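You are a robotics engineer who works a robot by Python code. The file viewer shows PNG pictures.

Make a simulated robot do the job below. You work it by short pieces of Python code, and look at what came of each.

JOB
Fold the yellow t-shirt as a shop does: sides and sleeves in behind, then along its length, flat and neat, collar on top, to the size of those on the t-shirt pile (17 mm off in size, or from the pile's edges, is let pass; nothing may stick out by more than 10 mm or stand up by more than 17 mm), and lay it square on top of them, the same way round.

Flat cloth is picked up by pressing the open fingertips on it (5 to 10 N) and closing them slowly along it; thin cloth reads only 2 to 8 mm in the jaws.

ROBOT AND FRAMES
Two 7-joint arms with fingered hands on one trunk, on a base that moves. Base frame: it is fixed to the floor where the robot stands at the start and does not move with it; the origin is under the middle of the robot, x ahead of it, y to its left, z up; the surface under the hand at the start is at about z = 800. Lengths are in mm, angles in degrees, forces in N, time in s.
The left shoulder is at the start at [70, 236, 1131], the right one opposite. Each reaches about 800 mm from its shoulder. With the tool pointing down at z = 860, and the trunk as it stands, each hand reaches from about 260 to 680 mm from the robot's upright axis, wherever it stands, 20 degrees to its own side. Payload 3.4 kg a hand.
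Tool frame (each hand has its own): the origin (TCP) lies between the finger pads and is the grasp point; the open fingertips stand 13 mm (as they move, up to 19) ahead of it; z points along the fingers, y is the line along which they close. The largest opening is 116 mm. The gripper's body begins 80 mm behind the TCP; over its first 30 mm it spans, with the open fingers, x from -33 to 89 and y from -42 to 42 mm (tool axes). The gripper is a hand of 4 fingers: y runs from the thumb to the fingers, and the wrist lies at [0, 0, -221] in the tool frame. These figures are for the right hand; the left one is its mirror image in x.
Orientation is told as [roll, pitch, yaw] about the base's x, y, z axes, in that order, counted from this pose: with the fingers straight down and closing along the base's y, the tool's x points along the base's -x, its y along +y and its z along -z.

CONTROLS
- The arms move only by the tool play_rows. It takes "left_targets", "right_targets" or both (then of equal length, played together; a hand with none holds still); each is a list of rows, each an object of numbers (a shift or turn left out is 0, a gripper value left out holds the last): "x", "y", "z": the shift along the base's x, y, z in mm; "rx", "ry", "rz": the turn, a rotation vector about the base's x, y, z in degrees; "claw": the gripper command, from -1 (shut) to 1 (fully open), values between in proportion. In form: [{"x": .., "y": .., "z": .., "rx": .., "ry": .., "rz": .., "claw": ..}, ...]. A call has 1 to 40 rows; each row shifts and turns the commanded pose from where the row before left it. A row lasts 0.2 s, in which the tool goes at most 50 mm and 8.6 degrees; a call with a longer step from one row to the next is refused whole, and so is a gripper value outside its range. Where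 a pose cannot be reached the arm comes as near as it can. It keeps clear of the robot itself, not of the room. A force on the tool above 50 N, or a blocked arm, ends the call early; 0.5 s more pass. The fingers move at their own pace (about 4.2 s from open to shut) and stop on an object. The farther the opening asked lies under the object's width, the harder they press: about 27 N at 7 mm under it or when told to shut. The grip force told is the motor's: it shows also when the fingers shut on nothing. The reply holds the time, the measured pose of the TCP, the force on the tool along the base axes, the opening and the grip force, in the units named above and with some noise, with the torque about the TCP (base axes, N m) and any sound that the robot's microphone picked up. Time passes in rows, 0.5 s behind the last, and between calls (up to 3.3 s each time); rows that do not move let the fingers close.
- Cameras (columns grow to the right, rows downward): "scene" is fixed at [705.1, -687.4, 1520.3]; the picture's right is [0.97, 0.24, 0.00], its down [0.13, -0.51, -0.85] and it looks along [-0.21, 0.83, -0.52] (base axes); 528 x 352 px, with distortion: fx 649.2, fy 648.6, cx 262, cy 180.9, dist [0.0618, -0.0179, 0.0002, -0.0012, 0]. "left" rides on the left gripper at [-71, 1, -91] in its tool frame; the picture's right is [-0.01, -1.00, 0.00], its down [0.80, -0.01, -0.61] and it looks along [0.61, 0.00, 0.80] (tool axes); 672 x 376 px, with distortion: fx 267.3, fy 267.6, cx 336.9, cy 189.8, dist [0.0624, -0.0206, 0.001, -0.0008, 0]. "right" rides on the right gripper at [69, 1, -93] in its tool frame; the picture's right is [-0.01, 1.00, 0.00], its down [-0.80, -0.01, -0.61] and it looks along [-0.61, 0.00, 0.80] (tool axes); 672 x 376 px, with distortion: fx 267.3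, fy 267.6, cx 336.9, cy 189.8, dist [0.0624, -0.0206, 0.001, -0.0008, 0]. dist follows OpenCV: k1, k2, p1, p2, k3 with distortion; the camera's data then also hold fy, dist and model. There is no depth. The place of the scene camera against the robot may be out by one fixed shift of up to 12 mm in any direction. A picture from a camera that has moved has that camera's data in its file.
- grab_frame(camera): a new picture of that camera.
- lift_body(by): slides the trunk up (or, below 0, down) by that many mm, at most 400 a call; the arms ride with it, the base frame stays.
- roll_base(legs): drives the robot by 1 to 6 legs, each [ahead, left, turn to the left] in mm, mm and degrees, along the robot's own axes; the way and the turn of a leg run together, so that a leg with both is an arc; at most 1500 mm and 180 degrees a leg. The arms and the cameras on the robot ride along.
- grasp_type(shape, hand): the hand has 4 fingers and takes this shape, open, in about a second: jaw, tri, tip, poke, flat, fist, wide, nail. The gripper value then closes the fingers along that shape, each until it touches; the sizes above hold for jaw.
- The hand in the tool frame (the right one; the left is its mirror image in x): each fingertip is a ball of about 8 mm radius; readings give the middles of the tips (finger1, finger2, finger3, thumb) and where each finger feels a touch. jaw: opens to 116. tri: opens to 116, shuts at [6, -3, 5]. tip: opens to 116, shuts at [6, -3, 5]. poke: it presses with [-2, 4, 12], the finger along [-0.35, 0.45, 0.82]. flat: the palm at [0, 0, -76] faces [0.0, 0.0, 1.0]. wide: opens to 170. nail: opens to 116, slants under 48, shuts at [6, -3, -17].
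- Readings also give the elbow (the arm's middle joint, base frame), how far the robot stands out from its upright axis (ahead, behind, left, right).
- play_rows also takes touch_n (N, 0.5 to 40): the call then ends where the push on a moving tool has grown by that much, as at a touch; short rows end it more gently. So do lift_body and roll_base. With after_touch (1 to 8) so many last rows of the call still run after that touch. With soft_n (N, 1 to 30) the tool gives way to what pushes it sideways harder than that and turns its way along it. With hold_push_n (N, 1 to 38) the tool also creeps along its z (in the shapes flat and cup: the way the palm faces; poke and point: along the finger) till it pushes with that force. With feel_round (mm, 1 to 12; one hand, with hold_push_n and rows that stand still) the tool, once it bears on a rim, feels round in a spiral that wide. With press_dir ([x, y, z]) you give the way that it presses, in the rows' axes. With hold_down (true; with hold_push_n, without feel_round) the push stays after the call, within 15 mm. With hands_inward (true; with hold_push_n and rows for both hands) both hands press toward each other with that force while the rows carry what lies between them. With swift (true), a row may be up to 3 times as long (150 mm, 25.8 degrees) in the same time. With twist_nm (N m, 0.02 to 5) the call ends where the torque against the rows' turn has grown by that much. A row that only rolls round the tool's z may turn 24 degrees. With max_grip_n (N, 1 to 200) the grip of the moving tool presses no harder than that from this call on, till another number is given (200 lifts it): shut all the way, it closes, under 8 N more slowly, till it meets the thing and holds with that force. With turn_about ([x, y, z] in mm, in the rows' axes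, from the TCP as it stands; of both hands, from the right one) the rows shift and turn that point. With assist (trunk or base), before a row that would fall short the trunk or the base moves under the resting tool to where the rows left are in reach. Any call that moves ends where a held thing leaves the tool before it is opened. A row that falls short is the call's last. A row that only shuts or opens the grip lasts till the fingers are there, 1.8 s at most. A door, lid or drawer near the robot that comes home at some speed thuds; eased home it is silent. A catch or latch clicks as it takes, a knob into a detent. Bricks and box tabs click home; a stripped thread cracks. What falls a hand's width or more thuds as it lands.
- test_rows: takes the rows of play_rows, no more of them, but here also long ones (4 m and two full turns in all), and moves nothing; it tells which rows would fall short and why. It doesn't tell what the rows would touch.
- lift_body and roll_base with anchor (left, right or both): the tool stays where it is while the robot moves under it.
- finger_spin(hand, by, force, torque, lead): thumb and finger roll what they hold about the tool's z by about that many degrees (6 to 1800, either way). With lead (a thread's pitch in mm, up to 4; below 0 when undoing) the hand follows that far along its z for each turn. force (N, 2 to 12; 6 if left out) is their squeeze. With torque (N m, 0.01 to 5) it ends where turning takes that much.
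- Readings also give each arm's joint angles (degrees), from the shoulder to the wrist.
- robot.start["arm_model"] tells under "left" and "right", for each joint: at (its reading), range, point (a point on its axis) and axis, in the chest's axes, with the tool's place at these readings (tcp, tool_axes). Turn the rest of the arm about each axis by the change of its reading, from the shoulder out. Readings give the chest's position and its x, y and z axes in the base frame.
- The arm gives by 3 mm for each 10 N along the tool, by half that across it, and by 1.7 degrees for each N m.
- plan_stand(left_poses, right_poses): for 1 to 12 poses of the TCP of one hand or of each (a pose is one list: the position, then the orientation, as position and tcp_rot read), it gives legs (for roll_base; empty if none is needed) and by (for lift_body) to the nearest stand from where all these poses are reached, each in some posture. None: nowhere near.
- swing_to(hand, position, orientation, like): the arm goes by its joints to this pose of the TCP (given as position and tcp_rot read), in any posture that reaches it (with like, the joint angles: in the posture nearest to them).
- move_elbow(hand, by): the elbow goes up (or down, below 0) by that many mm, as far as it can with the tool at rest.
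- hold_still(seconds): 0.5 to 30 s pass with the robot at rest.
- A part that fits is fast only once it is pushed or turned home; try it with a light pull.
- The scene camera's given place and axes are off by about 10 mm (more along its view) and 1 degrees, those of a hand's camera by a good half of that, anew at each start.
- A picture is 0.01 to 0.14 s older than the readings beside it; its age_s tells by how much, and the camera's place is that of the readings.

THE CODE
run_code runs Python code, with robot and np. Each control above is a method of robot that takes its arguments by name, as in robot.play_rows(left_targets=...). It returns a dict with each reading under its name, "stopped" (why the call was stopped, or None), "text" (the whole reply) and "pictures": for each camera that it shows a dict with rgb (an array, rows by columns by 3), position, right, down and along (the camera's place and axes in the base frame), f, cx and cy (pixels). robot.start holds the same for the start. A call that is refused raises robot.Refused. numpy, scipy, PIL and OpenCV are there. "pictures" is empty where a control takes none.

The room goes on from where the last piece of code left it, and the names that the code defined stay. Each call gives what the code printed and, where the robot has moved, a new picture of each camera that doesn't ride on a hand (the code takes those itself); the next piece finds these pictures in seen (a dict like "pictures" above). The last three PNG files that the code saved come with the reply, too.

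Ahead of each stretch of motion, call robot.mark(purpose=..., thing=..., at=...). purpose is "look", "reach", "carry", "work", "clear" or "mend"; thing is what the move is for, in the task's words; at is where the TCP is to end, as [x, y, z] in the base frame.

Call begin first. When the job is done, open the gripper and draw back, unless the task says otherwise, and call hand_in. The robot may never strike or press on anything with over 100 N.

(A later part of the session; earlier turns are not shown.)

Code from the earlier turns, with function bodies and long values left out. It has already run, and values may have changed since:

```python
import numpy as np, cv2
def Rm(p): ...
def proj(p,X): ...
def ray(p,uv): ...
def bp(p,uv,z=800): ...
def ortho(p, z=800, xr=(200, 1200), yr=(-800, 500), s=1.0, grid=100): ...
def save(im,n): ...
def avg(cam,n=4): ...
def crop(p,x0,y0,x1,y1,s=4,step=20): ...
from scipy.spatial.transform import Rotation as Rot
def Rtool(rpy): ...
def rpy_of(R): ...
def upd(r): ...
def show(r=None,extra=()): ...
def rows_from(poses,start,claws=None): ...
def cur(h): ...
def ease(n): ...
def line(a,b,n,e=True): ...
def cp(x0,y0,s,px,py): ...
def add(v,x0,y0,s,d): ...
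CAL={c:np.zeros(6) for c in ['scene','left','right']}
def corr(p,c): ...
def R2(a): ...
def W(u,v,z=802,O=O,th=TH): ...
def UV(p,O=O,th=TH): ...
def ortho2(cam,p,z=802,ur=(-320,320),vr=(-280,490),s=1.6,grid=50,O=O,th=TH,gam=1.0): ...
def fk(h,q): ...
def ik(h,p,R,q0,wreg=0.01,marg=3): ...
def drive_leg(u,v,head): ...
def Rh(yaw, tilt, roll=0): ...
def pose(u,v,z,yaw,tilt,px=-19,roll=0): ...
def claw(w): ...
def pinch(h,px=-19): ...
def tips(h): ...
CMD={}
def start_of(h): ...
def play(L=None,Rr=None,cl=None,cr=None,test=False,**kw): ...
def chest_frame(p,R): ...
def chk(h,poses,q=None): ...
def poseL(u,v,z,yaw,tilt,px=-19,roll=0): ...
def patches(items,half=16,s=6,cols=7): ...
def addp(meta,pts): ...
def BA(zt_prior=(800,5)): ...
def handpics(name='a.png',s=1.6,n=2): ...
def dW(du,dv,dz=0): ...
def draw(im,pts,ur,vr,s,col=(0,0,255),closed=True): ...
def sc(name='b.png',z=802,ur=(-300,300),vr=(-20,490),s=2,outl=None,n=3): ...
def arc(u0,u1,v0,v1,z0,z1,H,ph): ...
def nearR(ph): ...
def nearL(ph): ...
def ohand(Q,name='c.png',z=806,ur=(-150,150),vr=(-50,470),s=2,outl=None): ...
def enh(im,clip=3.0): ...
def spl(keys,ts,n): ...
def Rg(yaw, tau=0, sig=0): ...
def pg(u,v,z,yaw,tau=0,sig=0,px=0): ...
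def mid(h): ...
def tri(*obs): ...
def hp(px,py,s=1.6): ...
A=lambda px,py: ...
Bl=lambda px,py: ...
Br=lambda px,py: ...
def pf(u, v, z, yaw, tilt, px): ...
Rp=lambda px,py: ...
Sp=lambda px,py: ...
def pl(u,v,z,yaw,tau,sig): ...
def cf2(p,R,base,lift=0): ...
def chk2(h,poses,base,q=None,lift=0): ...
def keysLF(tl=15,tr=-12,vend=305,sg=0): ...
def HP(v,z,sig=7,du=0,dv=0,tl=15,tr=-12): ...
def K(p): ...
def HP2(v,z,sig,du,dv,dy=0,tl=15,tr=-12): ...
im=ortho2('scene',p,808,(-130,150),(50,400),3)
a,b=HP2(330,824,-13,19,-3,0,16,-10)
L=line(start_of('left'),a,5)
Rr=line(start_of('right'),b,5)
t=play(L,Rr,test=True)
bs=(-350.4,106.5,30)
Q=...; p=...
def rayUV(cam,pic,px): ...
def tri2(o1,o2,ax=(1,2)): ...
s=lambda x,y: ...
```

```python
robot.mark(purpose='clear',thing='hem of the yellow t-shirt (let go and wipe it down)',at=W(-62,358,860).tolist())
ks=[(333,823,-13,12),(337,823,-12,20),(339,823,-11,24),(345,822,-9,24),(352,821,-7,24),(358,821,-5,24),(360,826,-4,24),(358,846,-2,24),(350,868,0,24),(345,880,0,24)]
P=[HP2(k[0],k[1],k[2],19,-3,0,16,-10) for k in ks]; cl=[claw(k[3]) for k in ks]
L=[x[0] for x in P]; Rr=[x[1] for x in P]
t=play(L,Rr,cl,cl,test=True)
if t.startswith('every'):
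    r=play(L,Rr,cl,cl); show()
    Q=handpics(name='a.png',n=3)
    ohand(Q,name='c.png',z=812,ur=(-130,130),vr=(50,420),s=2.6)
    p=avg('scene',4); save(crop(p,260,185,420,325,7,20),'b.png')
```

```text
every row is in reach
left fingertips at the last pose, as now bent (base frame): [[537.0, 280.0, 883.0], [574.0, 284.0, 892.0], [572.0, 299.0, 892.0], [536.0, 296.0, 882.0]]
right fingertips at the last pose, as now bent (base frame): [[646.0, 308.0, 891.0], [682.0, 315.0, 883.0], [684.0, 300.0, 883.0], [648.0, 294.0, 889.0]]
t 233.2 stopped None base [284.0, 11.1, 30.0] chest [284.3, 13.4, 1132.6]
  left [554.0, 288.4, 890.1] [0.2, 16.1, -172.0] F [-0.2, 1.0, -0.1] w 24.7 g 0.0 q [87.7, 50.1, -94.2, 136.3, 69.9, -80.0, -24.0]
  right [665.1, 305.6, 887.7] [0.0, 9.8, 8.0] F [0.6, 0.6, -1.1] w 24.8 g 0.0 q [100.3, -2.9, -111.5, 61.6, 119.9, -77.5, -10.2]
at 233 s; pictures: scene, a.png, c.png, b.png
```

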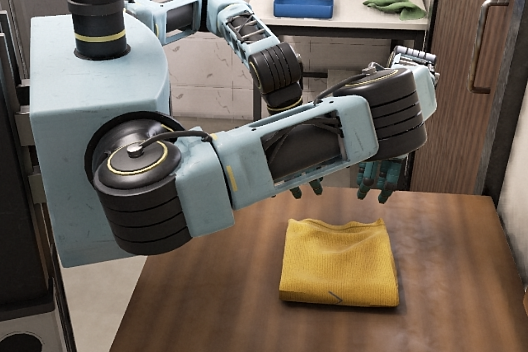

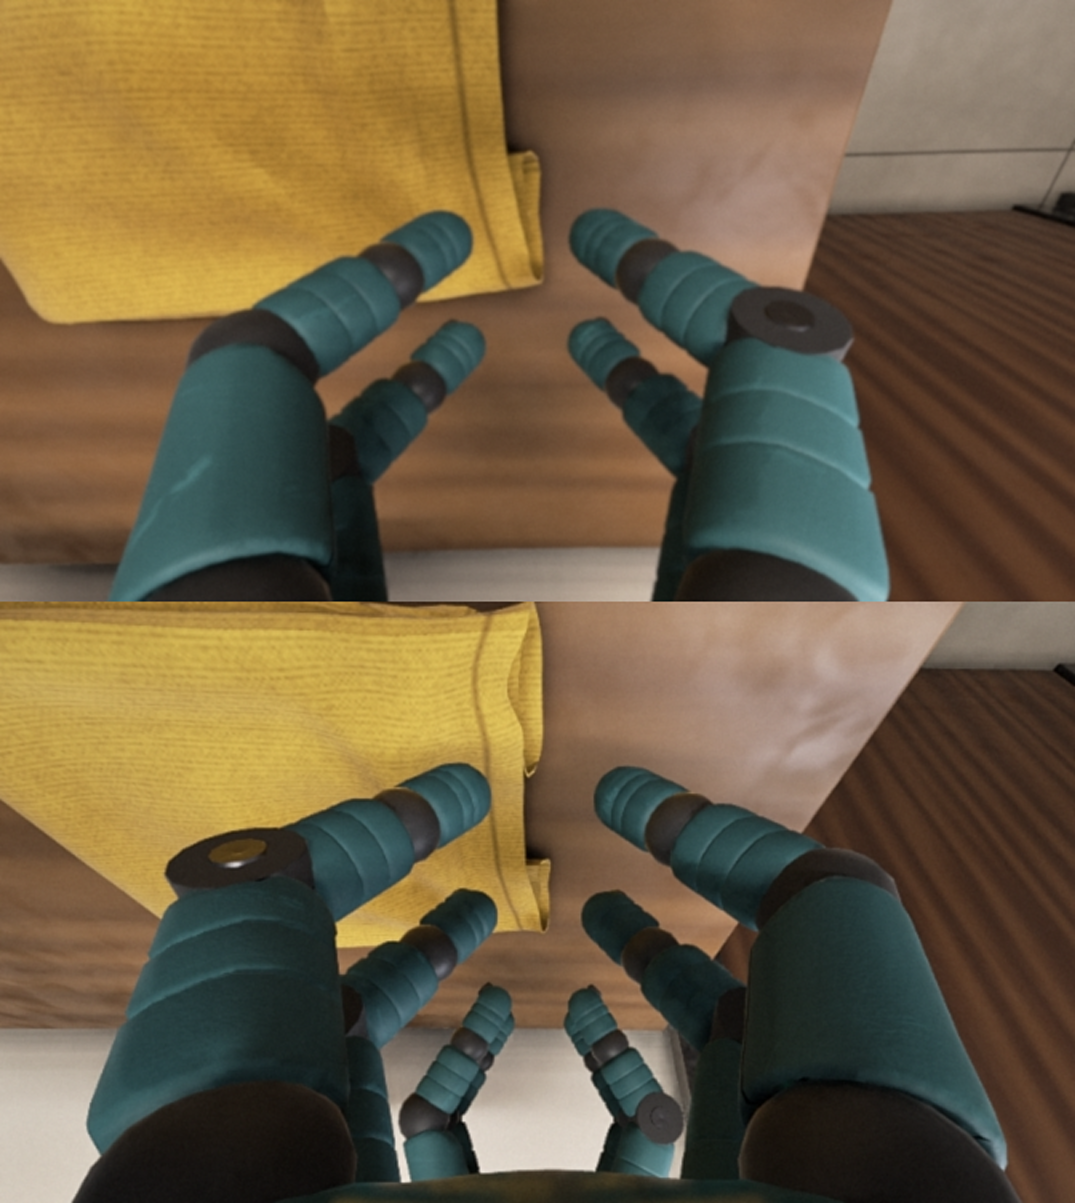

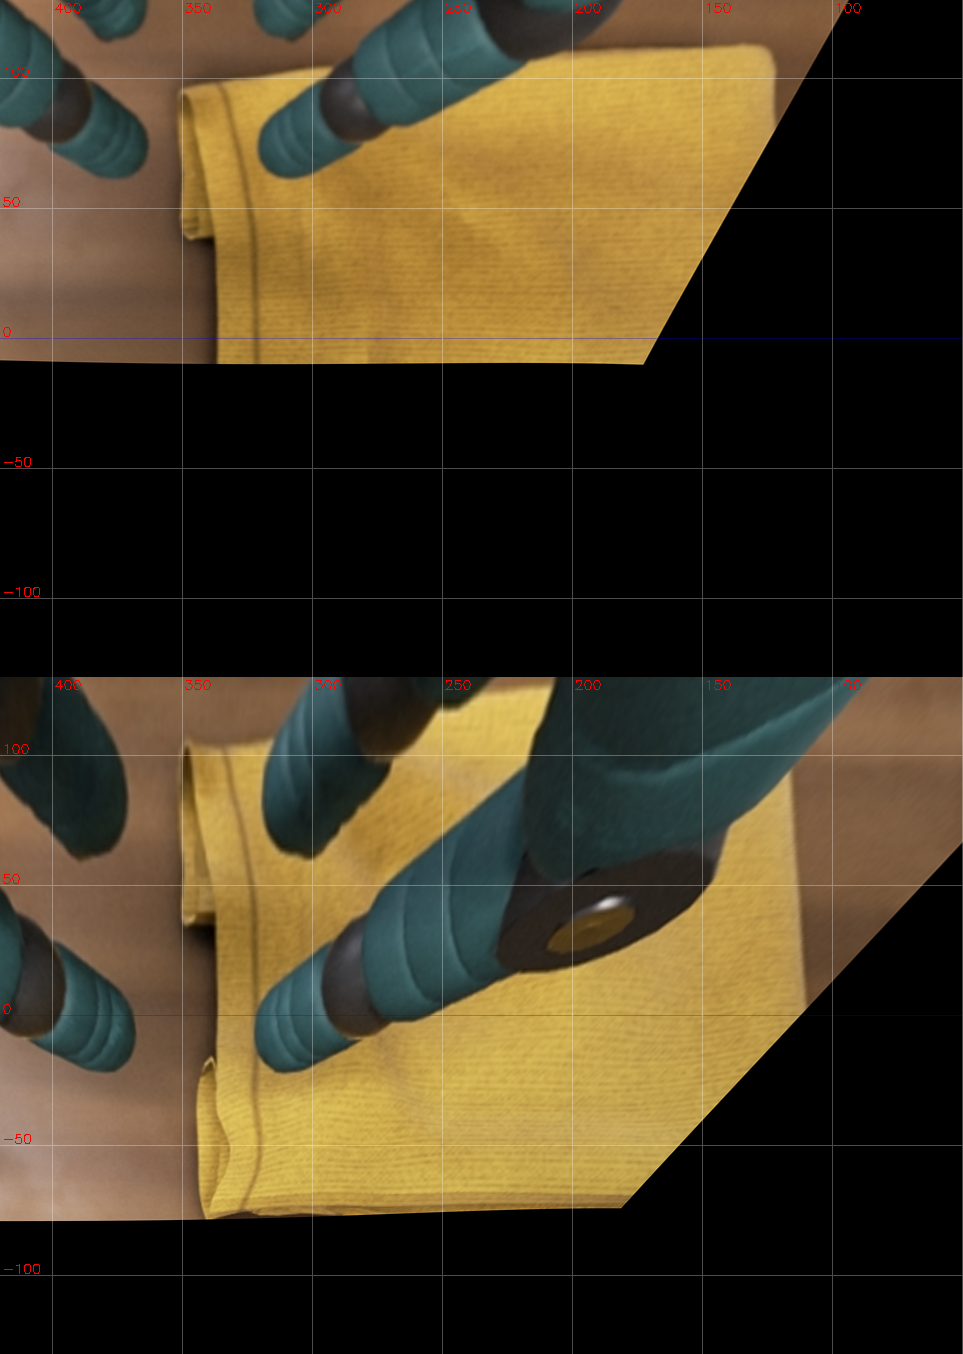

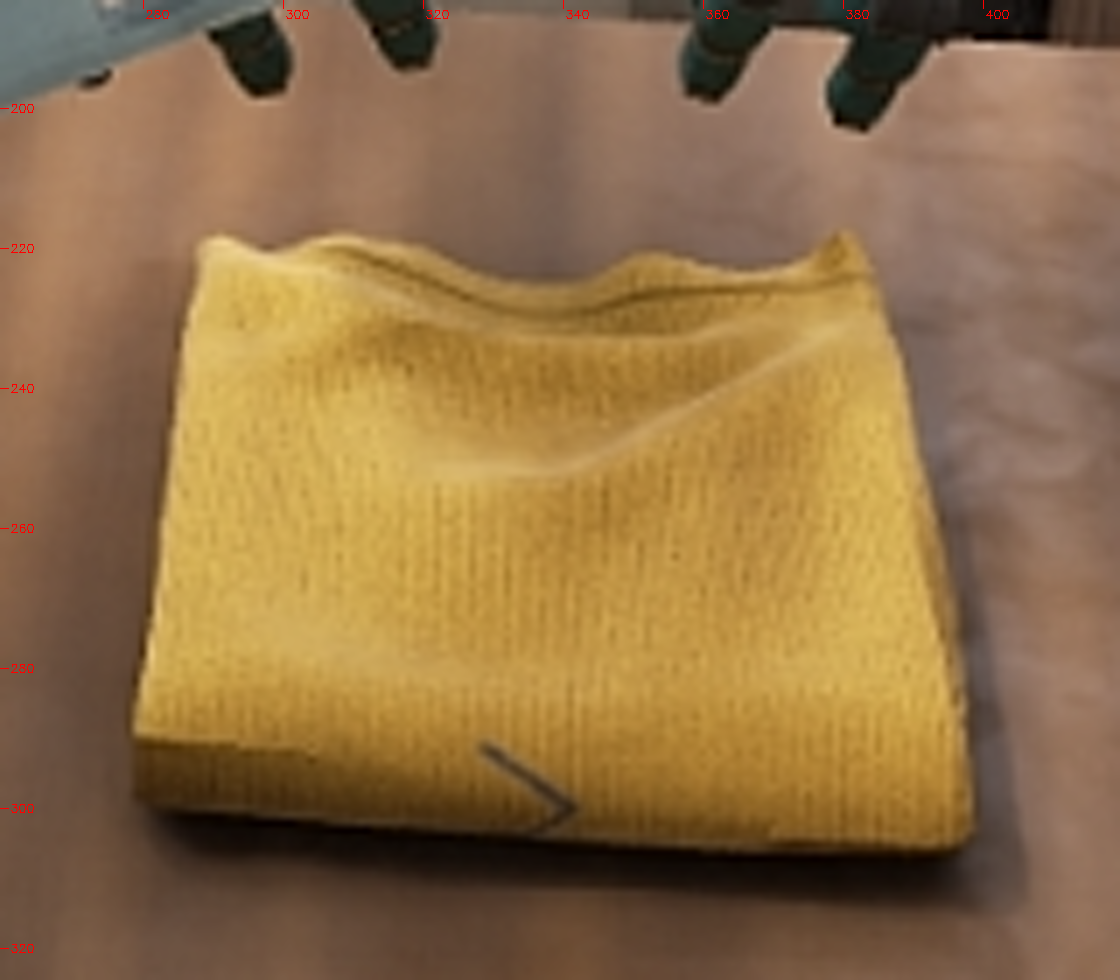

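```python
s=lambda x,y:cp(260,185,7,x,y)
# silhouettes of the loop in the (v,z) plane
for nm,o in (('scene low near',('scene',p,s(160,808))),('scene low mid',('scene',p,s(560,836))),('scene low far',('scene',p,s(930,853))),('right top',('right',Q['right'],hp(8,268))),('left top',('left',Q['left'],hp(20,815))),('left top far',('left',Q['left'],hp(150,908)))):
    a,d=rayUV(*o); print(nm,[ (a+d*(z-a[2])/d[2]).round(0).tolist() for z in (804,812,820,828)])
print(tri(('scene',p,s(965,790)),('right',Q['right'],hp(48,320))))
def GP(cu,cv,z,ang,roll,half=80.5,tl=15,tr=10):
    # pair of poses for the fold end. ang: turn of the held edge (0 = as it lies now, -87.5 = on the pile); roll>0: fingers point to the side where the shirt trailed at the pinch
    Z=Rot.from_euler('z',ang,degrees=True).as_matrix(); out=[]
    for sgn,yaw,tau in ((-1,180,tl),(1,0,-tr)):
        R=Z@Rg(yaw,tau,roll); c=np.array([cu,cv,0])+Z@[sgn*half,0,0]
        out.append((W(c[0],c[1],z)-R@np.array([-19,0,5.]),R))
    return out
FK=[(-20,-100,1075,-55,0),(-115,-117,1075,-87.5,-12),(-115,-117,1045,-87.5,-12),(-60,-115,1030,-87.5,-12),(20,-111,950,-87.5,-18),(100,-107,858,-87.5,-25),(130,-106,852,-87.5,-12)]
PP=[GP(*k) for k in FK]
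res=[]
for bu in (-380,-350,-325):
  for bv in (20,45,70):
    for hd in (8,-2,-12,-22):
        a=chk2('left',[x[0] for x in PP],(bu,bv,hd)); b=chk2('right',[x[1] for x in PP],(bu,bv,hd))
        res.append((round(max(x[1] for x in a)+max(x[1] for x in b),1),(bu,bv,hd),[float(x[1]) for x in a],[float(x[1]) for x in b]))
res.sort(key=lambda x:x[0])
for x in res[:12]: print(x)
bb=res[0][1]
for x in chk2('left',[x[0] for x in PP],bb): print(x)
for x in chk2('right',[x[1] for x in PP],bb): print(x)
```

```text
scene low near [[-71.0, 135.0, 804.0], [-71.0, 126.0, 812.0], [-71.0, 117.0, 820.0], [-70.0, 108.0, 828.0]]
scene low mid [[17.0, 135.0, 804.0], [16.0, 127.0, 812.0], [16.0, 118.0, 820.0], [15.0, 109.0, 828.0]]
scene low far [[97.0, 139.0, 804.0], [96.0, 130.0, 812.0], [95.0, 122.0, 820.0], [93.0, 113.0, 828.0]]
right top [[88.0, 112.0, 804.0], [85.0, 123.0, 812.0], [82.0, 133.0, 820.0], [79.0, 143.0, 828.0]]
left top [[19.0, 98.0, 804.0], [12.0, 110.0, 812.0], [4.0, 122.0, 820.0], [-3.0, 135.0, 828.0]]
left top far [[94.0, 106.0, 804.0], [83.0, 118.0, 812.0], [71.0, 130.0, 820.0], [60.0, 141.0, 828.0]]
([103.9, 139.8, 822.9], [1.0, 1.0])
(np.float64(0.0), (-380, 20, 8), [0.0, 0.0, 0.0, 0.0, 0.0, 0.0, 0.0], [0.0, 0.0, 0.0, 0.0, 0.0, 0.0, 0.0])
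(np.float64(0.0), (-380, 20, -2), [0.0, 0.0, 0.0, 0.0, 0.0, 0.0, 0.0], [0.0, 0.0, 0.0, 0.0, 0.0, 0.0, 0.0])
(np.float64(0.0), (-380, 45, 8), [0.0, 0.0, 0.0, 0.0, 0.0, 0.0, 0.0], [0.0, 0.0, 0.0, 0.0, 0.0, 0.0, 0.0])
(np.float64(0.0), (-380, 45, -2), [0.0, 0.0, 0.0, 0.0, 0.0, 0.0, 0.0], [0.0, 0.0, 0.0, 0.0, 0.0, 0.0, 0.0])
(np.float64(0.0), (-380, 70, -2), [0.0, 0.0, 0.0, 0.0, 0.0, 0.0, 0.0], [0.0, 0.0, 0.0, 0.0, 0.0, 0.0, 0.0])
(np.float64(0.0), (-350, 20, 8), [0.0, 0.0, 0.0, 0.0, 0.0, 0.0, 0.0], [0.0, 0.0, 0.0, 0.0, 0.0, 0.0, 0.0])
(np.float64(0.0), (-350, 20, -2), [0.0, 0.0, 0.0, 0.0, 0.0, 0.0, 0.0], [0.0, 0.0, 0.0, 0.0, 0.0, 0.0, 0.0])
(np.float64(0.0), (-350, 20, -12), [0.0, 0.0, 0.0, 0.0, 0.0, 0.0, 0.0], [0.0, 0.0, 0.0, 0.0, 0.0, 0.0, 0.0])
(np.float64(0.0), (-350, 45, 8), [0.0, 0.0, 0.0, 0.0, 0.0, 0.0, 0.0], [0.0, 0.0, 0.0, 0.0, 0.0, 0.0, 0.0])
(np.float64(0.0), (-350, 45, -2), [0.0, 0.0, 0.0, 0.0, 0.0, 0.0, 0.0], [0.0, 0.0, 0.0, 0.0, 0.0, 0.0, 0.0])
(np.float64(0.0), (-350, 45, -12), [0.0, 0.0, 0.0, 0.0, 0.0, 0.0, 0.0], [0.0, 0.0, 0.0, 0.0, 0.0, 0.0, 0.0])
(np.float64(0.0), (-350, 70, 8), [0.0, 0.0, 0.0, 0.0, 0.0, 0.0, 0.0], [0.0, 0.0, 0.0, 0.0, 0.0, 0.0, 0.0])
([105, 12, -71, 110, 101, -94, -43], np.float64(0.0), 378)
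([95, 10, -64, 109, 112, -95, -72], np.float64(0.0), 381)
([92, 11, -67, 113, 109, -93, -73], np.float64(0.0), 369)
([90, 13, -69, 104, 106, -94, -83], np.float64(0.0), 401)
([82, 11, -75, 85, 102, -92, -103], np.float64(0.0), 464)
([77, -4, -78, 43, 101, -94, -131], np.float64(0.0), 558)
([78, 1, -81, 54, 93, -85, -127], np.float64(0.0), 541)
([131, 52, -108, 108, 128, -94, 20], np.float64(0.0), 386)
([142, 70, -109, 131, 138, -99, 62], np.float64(0.0), 294)
([139, 72, -111, 134, 134, -96, 61], np.float64(0.0), 278)
([134, 65, -114, 124, 129, -93, 55], np.float64(0.0), 322)
([118, 51, -118, 104, 125, -87, 43], np.float64(0.0), 403)
([98, 31, -118, 68, 127, -89, 26], np.float64(0.0), 512)
([101, 35, -118, 75, 120, -77, 29], np.float64(0.0), 492)
at 233 s; pictures: none, as the robot has not moved
```

```python
def GP(cu,cv,z,ang,roll,half=78.5,tl=10,tr=6,dz=0):
    Z=Rot.from_euler('z',ang,degrees=True).as_matrix(); out=[]
    for sgn,yaw,tau in ((-1,180,tl),(1,0,-tr)):
        R=Z@Rg(yaw,tau,roll); c=np.array([cu,cv,0])+Z@[sgn*half,0,0]
        out.append((W(c[0],c[1],z+sgn*dz)-R@np.array([-19,0,5.]),R))
    return out
bs=(-350,68,0)
FK=[(13.5,122,870,1.4,22),(13.5,122,822,1.4,22),(13.5,158,815,1.4,22),(13.5,175,950,1.4,10),(13.5,150,1075,-5,0),(-40,0,1078,-45,0),(-115,-117,1075,-87.5,-12),(-115,-117,1045,-87.5,-12),(-60,-115,1030,-87.5,-12),(20,-111,950,-87.5,-18),(100,-107,858,-87.5,-25),(100,-107,858,-87.5,-32),(130,-106,852,-87.5,-12)]
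PP=[GP(*k) for k in FK]
for x,y in zip(chk2('left',[x[0] for x in PP],bs),chk2('right',[x[1] for x in PP],bs)): print(x[0],float(x[1]),x[2],'|',y[0],float(y[1]),y[2])
```

```text
[89, 18, -100, 127, 85, -106, 29] 0.0 310 | [95, 8, -105, 85, 113, -59, -30] 0.0 463
[85, 17, -106, 124, 78, -102, 28] 0.0 322 | [91, 7, -108, 83, 110, -55, -32] 0.0 471
[86, 25, -109, 130, 74, -101, 28] 0.0 296 | [89, 0, -108, 76, 110, -55, -31] 0.0 489
[110, 41, -97, 141, 101, -96, 18] 11.0 231 | [105, -11, -100, 66, 118, -78, -26] 0.0 514
[120, 49, -77, 136, 120, -100, 4] 0.0 270 | [118, -16, -95, 52, 125, -100, -24] 0.0 542
[116, 25, -73, 126, 116, -93, -21] 0.0 313 | [130, 32, -102, 107, 131, -89, 19] 0.0 389
[104, 7, -71, 107, 117, -91, -64] 0.0 391 | [141, 67, -108, 130, 137, -103, 55] 0.0 297
[101, 8, -74, 110, 113, -88, -63] 0.0 380 | [138, 69, -111, 133, 133, -99, 55] 0.0 282
[99, 11, -76, 104, 111, -89, -73] 0.0 402 | [133, 61, -113, 123, 128, -95, 49] 0.0 325
[89, 13, -83, 90, 107, -88, -92] 0.0 450 | [117, 45, -117, 103, 123, -89, 39] 0.0 406
[79, 4, -86, 58, 106, -89, -117] 0.0 534 | [98, 25, -118, 66, 124, -91, 24] 0.0 514
[78, -1, -85, 45, 110, -95, -123] 0.0 555 | [94, 19, -118, 54, 126, -100, 19] 0.0 540
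[81, 7, -88, 65, 97, -82, -113] 0.0 517 | [100, 29, -117, 74, 117, -79, 27] 0.0 494
at 233 s; pictures: none, as the robot has not moved
```

```python
robot.mark(purpose='reach',thing='fold end of the yellow t-shirt',at=W(-65,122,825).tolist())
leg=drive_leg(-368,62,3); print(leg)
r=upd(robot.roll_base(legs=[leg])); CMD.clear(); show()
print(pinch('left'),pinch('right'),UV(np.r_[r['robot x, y, heading'][:2],0]))
Q0=handpics(name='c.png',n=3)
a,b=GP(13.5,116,858,1.4,22)
L=line(cur('left'),a,9); Rr=line(cur('right'),b,9); cl=[claw(40)]*9
t=play(L,Rr,cl,cl,test=True)
```

```text
[-24.334266802268726, -41.83830665824867, -27.0]
t 235.1 stopped None base [273.7, -36.4, 3.1] chest [273.6, -33.8, 1132.6]
  left [638.9, 88.7, 889.9] [0.3, 16.1, 161.0] F [0.2, 1.1, 0.4] w 24.7 g 0.0 q [87.7, 50.2, -94.2, 136.3, 69.9, -80.0, -24.0]
  right [745.6, 53.4, 887.7] [0.0, 9.9, -19.0] F [0.5, 0.3, -0.6] w 24.8 g 0.1 q [100.2, -3.0, -111.5, 61.4, 119.9, -77.6, -10.3]
[ -3.21732939 142.28434338 879.82719167] [128.59835938  76.96626981 879.50780046] [-367.09079003   60.95792321    0.        ]
every row is in reach
left fingertips at the last pose, as now bent (base frame): [[569.0, 39.0, 851.0], [606.0, 44.0, 857.0], [599.0, 80.0, 872.0], [563.0, 77.0, 866.0]]
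right fingertips at the last pose, as now bent (base frame): [[681.0, 94.0, 870.0], [718.0, 102.0, 866.0], [723.0, 63.0, 851.0], [687.0, 58.0, 854.0]]
at 235 s; pictures: scene, c.png
```

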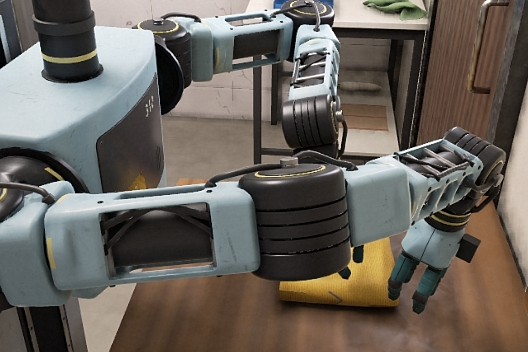

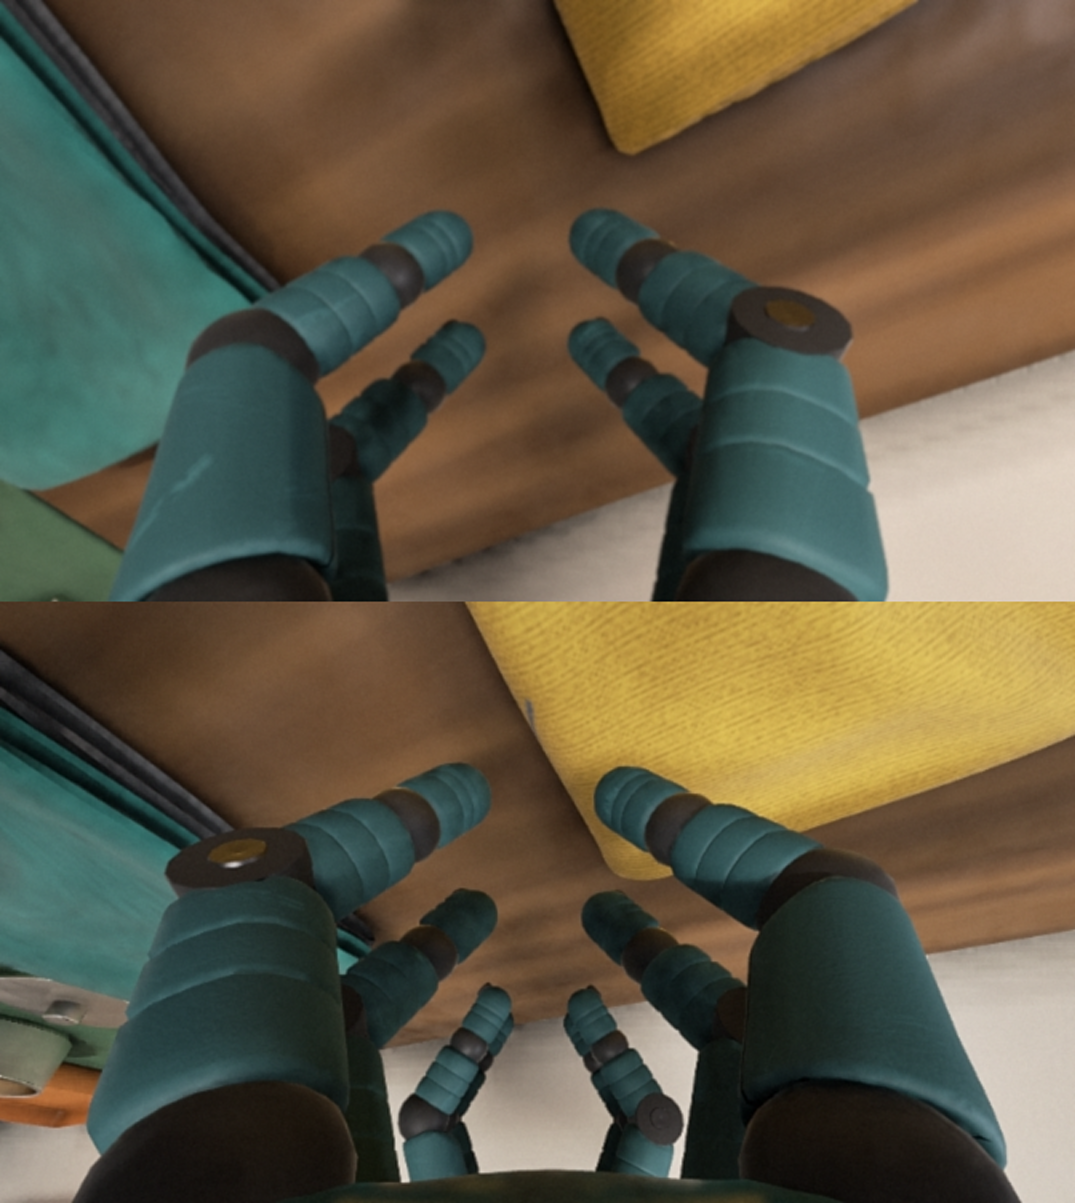

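```python
r=play(L,Rr,cl,cl); show(); print(tips('left').round(0)); print(tips('right').round(0))
Q=handpics(name='a.png',n=3)
ohand(Q,name='c.png',z=818,ur=(-130,140),vr=(-60,280),s=2.6)
p=avg('scene',4); save(crop(p,250,215,430,345,6,20),'b.png')
```

```text
t 237.4 stopped None base [273.7, -36.4, 3.1] chest [273.6, -35.4, 1134.8]
  left [583.5, 57.1, 865.9] [-22.4, 9.7, -172.8] F [0.3, 0.4, 0.9] w 40.0 g 0.0 q [93.5, 14.9, -105.2, 121.1, 84.6, -100.4, 22.5]
  right [703.0, 76.8, 864.5] [22.1, 5.7, 10.6] F [-0.4, -0.2, -0.8] w 40.0 g 0.0 q [93.7, 10.7, -106.1, 83.0, 112.6, -58.5, -32.2]
[[-64.  88. 849.]
 [-26.  87. 854.]
 [-29. 139. 875.]
 [-65. 139. 869.]]
[[ 54. 140. 874.]
 [ 92. 143. 868.]
 [ 92.  90. 848.]
 [ 55.  89. 850.]]
at 237 s; pictures: scene, a.png, c.png, b.png
```

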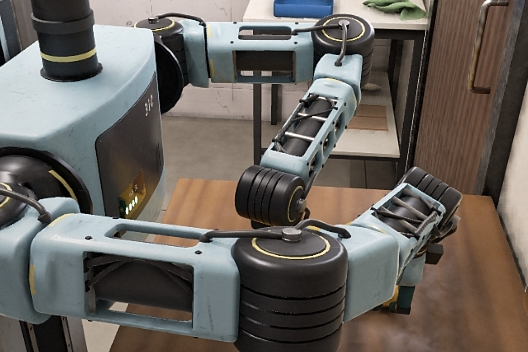

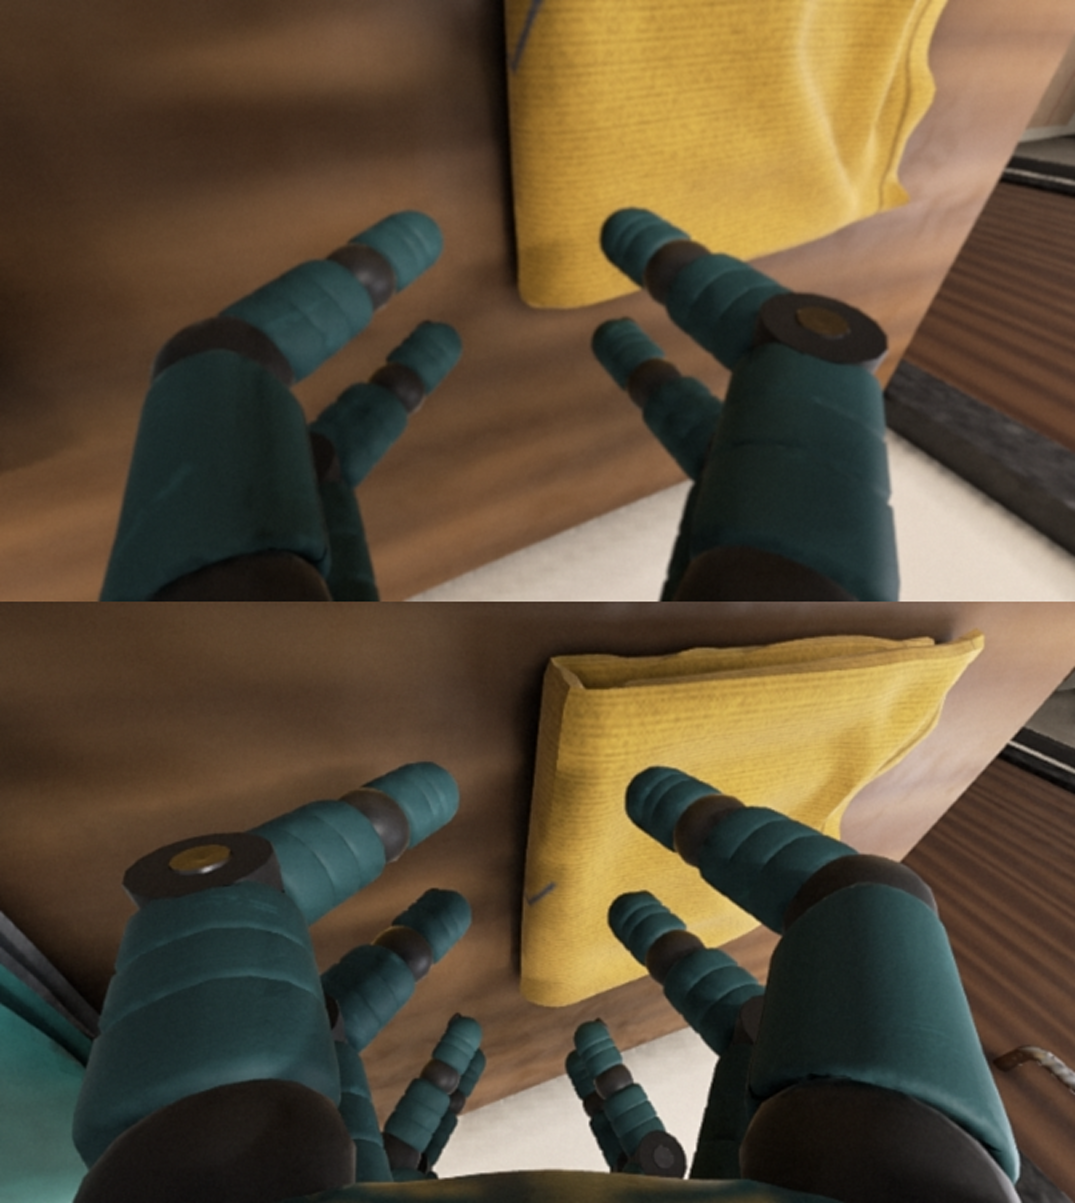

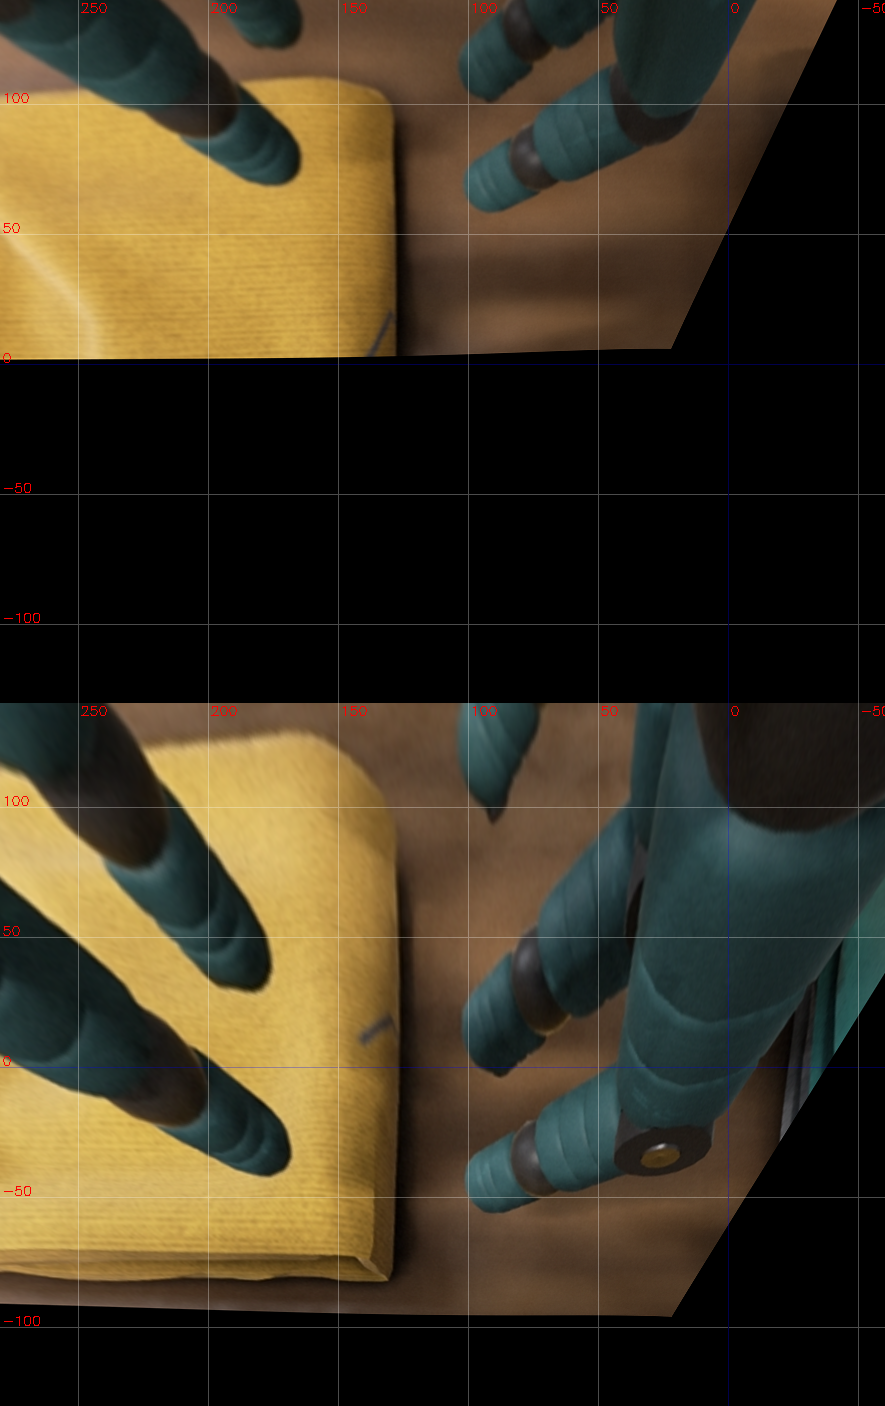

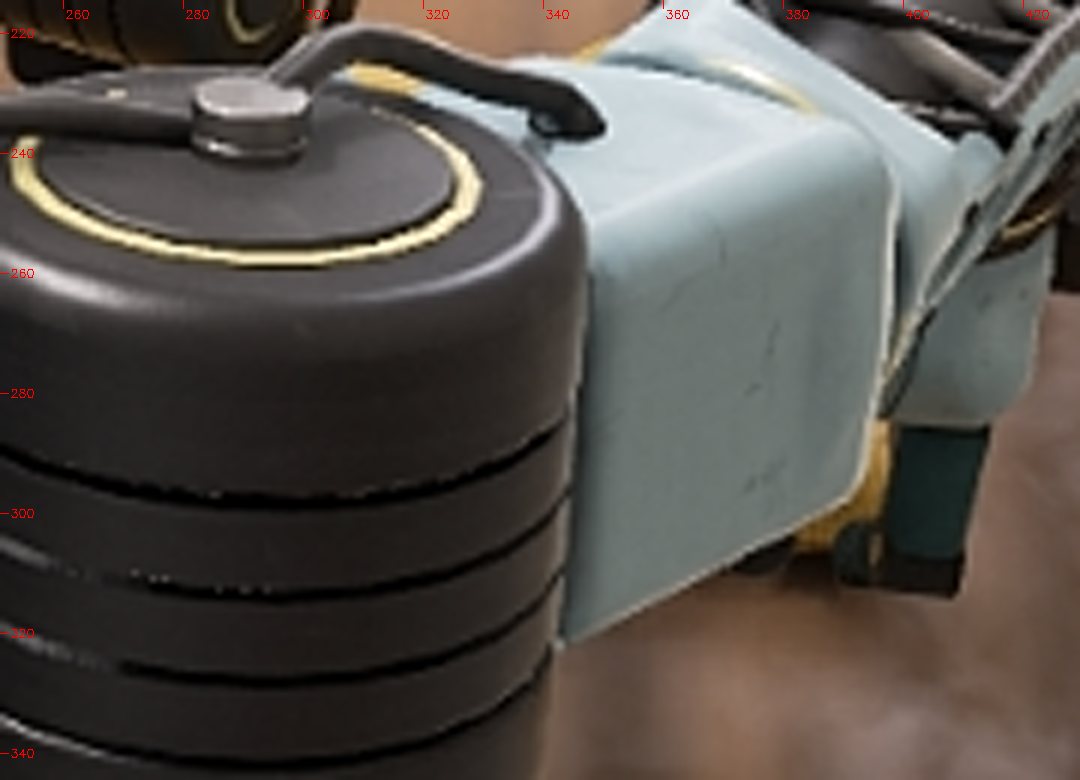

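```python
s=lambda x,y:cp(260,185,7,x,y)
print('near top',tri(('scene',p,s(135,737)),('left',Q['left'],hp(583,688))))
print('near bot',tri(('scene',p,s(135,795)),('left',Q['left'],hp(553,658))))
print('logo top',tri(('scene',p,s(480,743)),('left',Q['left'],hp(555,884))))
print('logo tip',tri(('scene',p,s(578,808)),('left',Q['left'],hp(529,903)),('right',Q['right'],hp(514,70))))
for nm,o in (('left far sil',('left',Q['left'],hp(560,1005))),('right far sil',('right',Q['right'],hp(560,308)))):
    a,d=rayUV(*o); print(nm,[ (a+d*(z-a[2])/d[2]).round(0).tolist() for z in (820,824,828,832,836)])
save(enh(crop(Q['left'],320,10,480,120,7,20),2),'b.png')
```

```text
near top ([-76.5, 138.5, 822.5], [1.8, 1.8])
near bot ([-77.3, 137.9, 804.3], [0.0, 0.0])
logo top ([-2.2, 135.5, 829.2], [0.1, 0.1])
logo tip ([19.9, 130.3, 817.0], [0.2, 0.3, 0.1])
left far sil [[120.0, 156.0, 820.0], [112.0, 153.0, 824.0], [104.0, 150.0, 828.0], [96.0, 148.0, 832.0], [88.0, 145.0, 836.0]]
right far sil [[107.0, 146.0, 820.0], [104.0, 144.0, 824.0], [102.0, 142.0, 828.0], [99.0, 140.0, 832.0], [96.0, 139.0, 836.0]]
at 237 s; pictures: b.png
```

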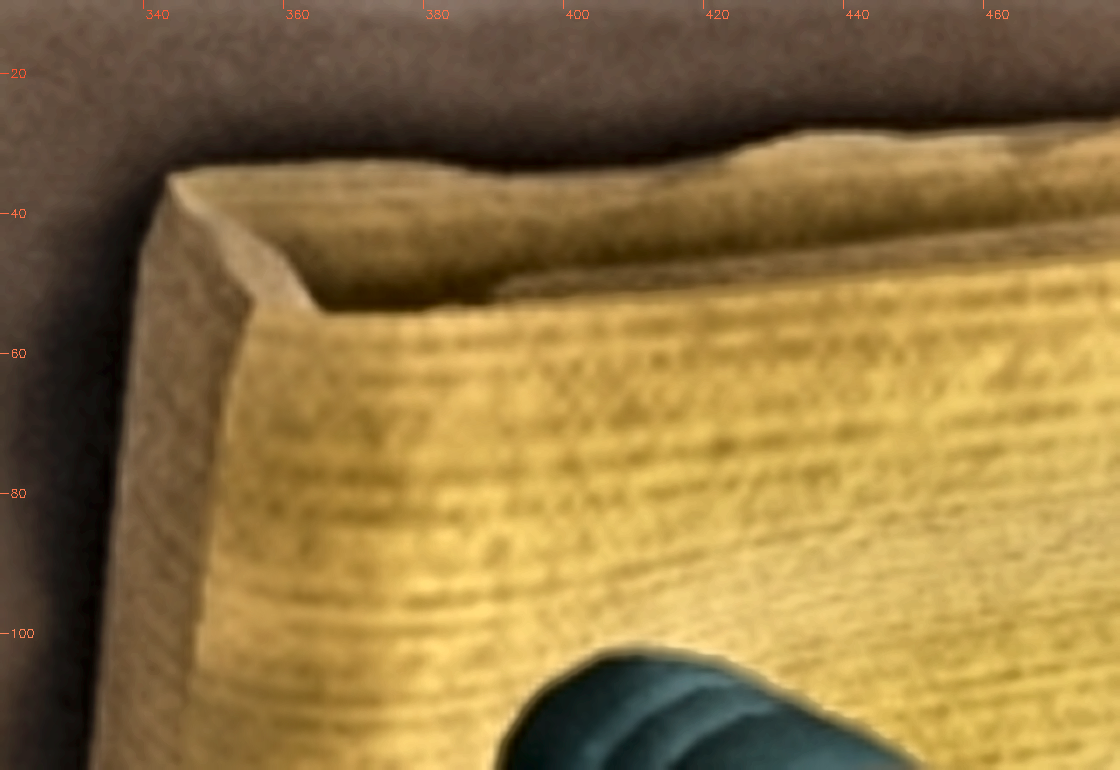

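```python
robot.mark(purpose='reach',thing='fold end of the yellow t-shirt (pinch)',at=W(-64,160,815).tolist())
ks=[(120,851,36),(126,838,32),(130,827,30),(131,821,30),(135,819.5,30),(141,818.5,27),(147,817.5,24),(152,816.7,22)]
P=[GP(14,k[0],k[1],0,22,half=78,dz=0.5) for k in ks]; cl=[claw(k[2]) for k in ks]
L=[x[0] for x in P]; Rr=[x[1] for x in P]
t=play(L,Rr,cl,cl,test=True)
if t.startswith('every'):
    r=play(L,Rr,cl,cl); show(); print(tips('left').round(0)); print(tips('right').round(0))
    Q=handpics(name='a.png',n=3)
    ohand(Q,name='c.png',z=812,ur=(-130,140),vr=(60,400),s=2.6)
```

```text
every row is in reach
left fingertips at the last pose, as now bent (base frame): [[566.0, 70.0, 806.0], [603.0, 73.0, 812.0], [594.0, 125.0, 833.0], [558.0, 121.0, 827.0]]
right fingertips at the last pose, as now bent (base frame): [[676.0, 136.0, 833.0], [713.0, 142.0, 828.0], [719.0, 91.0, 807.0], [683.0, 85.0, 811.0]]
t 240.3 stopped None base [273.7, -36.4, 3.1] chest [273.5, -35.2, 1132.3]
  left [579.2, 94.5, 824.7] [-22.3, 9.6, -173.9] F [0.1, -0.1, 0.8] w 11.2 g 0.7 q [91.1, 21.4, -111.9, 125.6, 76.5, -96.3, 21.1]
  right [697.9, 111.1, 824.0] [22.1, 5.9, 9.2] F [-0.6, -0.3, -0.6] w 21.8 g 0.0 q [89.6, 2.9, -108.5, 75.4, 111.4, -54.8, -30.9]
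[[-65. 139. 813.]
 [-27. 138. 820.]
 [-28. 162. 829.]
 [-63. 163. 822.]]
[[ 54. 166. 828.]
 [ 92. 167. 825.]
 [ 91. 134. 810.]
 [ 54. 133. 814.]]
at 240 s; pictures: scene, a.png, c.png
```

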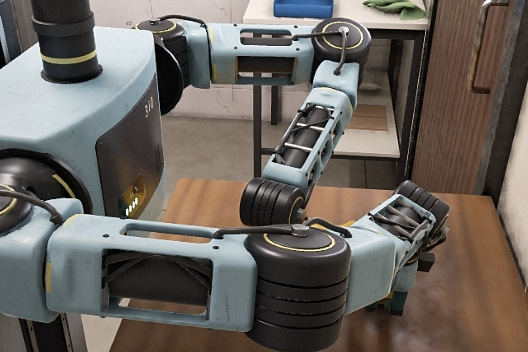

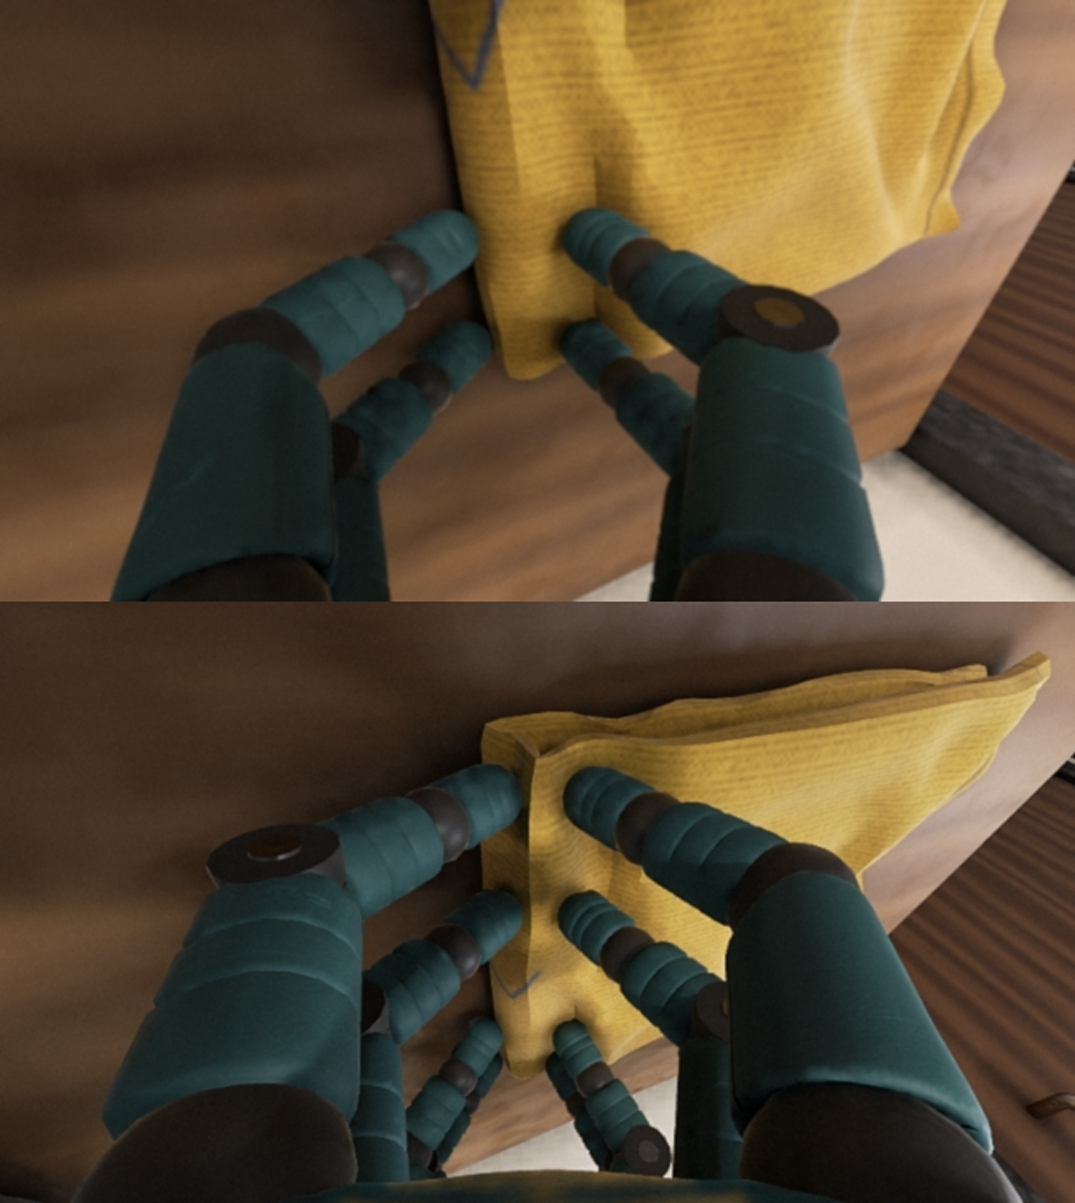

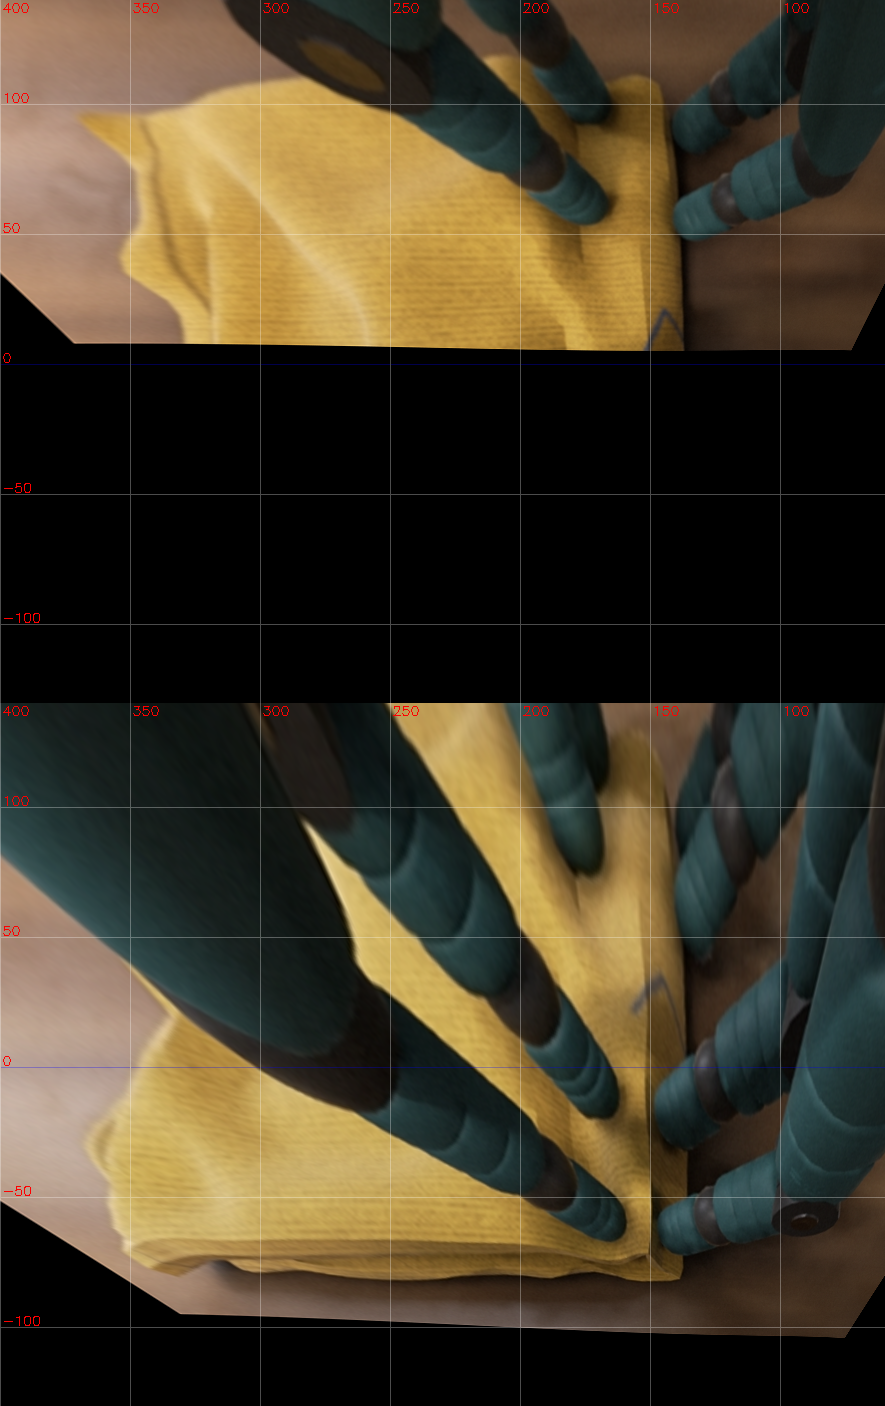

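```python
kl=[(151,822,20),(150,824,27),(149.5,820,27),(149.5,816.5,27),(151.5,816,22),(154,815.5,17),(156,815,12),(158,814.5,7),(159.5,814,2),(160,814,0),(160,814,0),(160,814,0)]
kr=[(152,816.7,None)]*5+[(154,815.5,17),(156,815,12),(158,814.5,7),(159.5,814,2),(160,814,0),(160,814,0),(160,814,0)]
L=[GP(14,k[0],k[1],0,22,half=78,dz=0.5)[0] for k in kl]; Rr=[GP(14,k[0],k[1],0,22,half=78,dz=0.5)[1] for k in kr]
cl=[claw(k[2]) for k in kl]; cr=[None if k[2] is None else claw(k[2]) for k in kr]
t=play(L,Rr,cl,cr,test=True)
if t.startswith('every'):
    r=play(L,Rr,cl,cr); show(); print(tips('left').round(0)); print(tips('right').round(0))
    Q=handpics(name='a.png',n=3)
    save(np.vstack([crop(Q['right'],260,90,400,260,5,20),crop(Q['left'],270,50,410,220,5,20)]),'b.png')
```

```text
every row is in reach
left fingertips at the last pose, as now bent (base frame): [[562.0, 91.0, 810.0], [599.0, 95.0, 816.0], [595.0, 118.0, 826.0], [559.0, 115.0, 819.0]]
right fingertips at the last pose, as now bent (base frame): [[675.0, 135.0, 825.0], [713.0, 141.0, 822.0], [717.0, 107.0, 807.0], [680.0, 101.0, 811.0]]
t 243.2 stopped None base [273.7, -36.4, 3.1] chest [273.2, -35.4, 1132.3]
  left [578.2, 102.6, 822.0] [-22.3, 9.6, -173.8] F [0.7, -1.0, 2.7] w 17.7 g 26.8 q [91.0, 23.1, -112.7, 126.7, 75.4, -96.0, 20.8]
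  right [696.8, 118.3, 821.6] [22.1, 5.9, 9.2] F [-1.0, -1.2, 1.7] w 15.8 g 26.3 q [89.0, 1.4, -108.4, 73.8, 111.2, -55.0, -30.9]
[[-65. 151. 815.]
 [-27. 148. 821.]
 [-27. 166. 827.]
 [-65. 168. 822.]]
[[ 54. 161. 825.]
 [ 92. 164. 822.]
 [ 91. 149. 816.]
 [ 55. 147. 817.]]
at 243 s; pictures: scene, a.png, b.png
```

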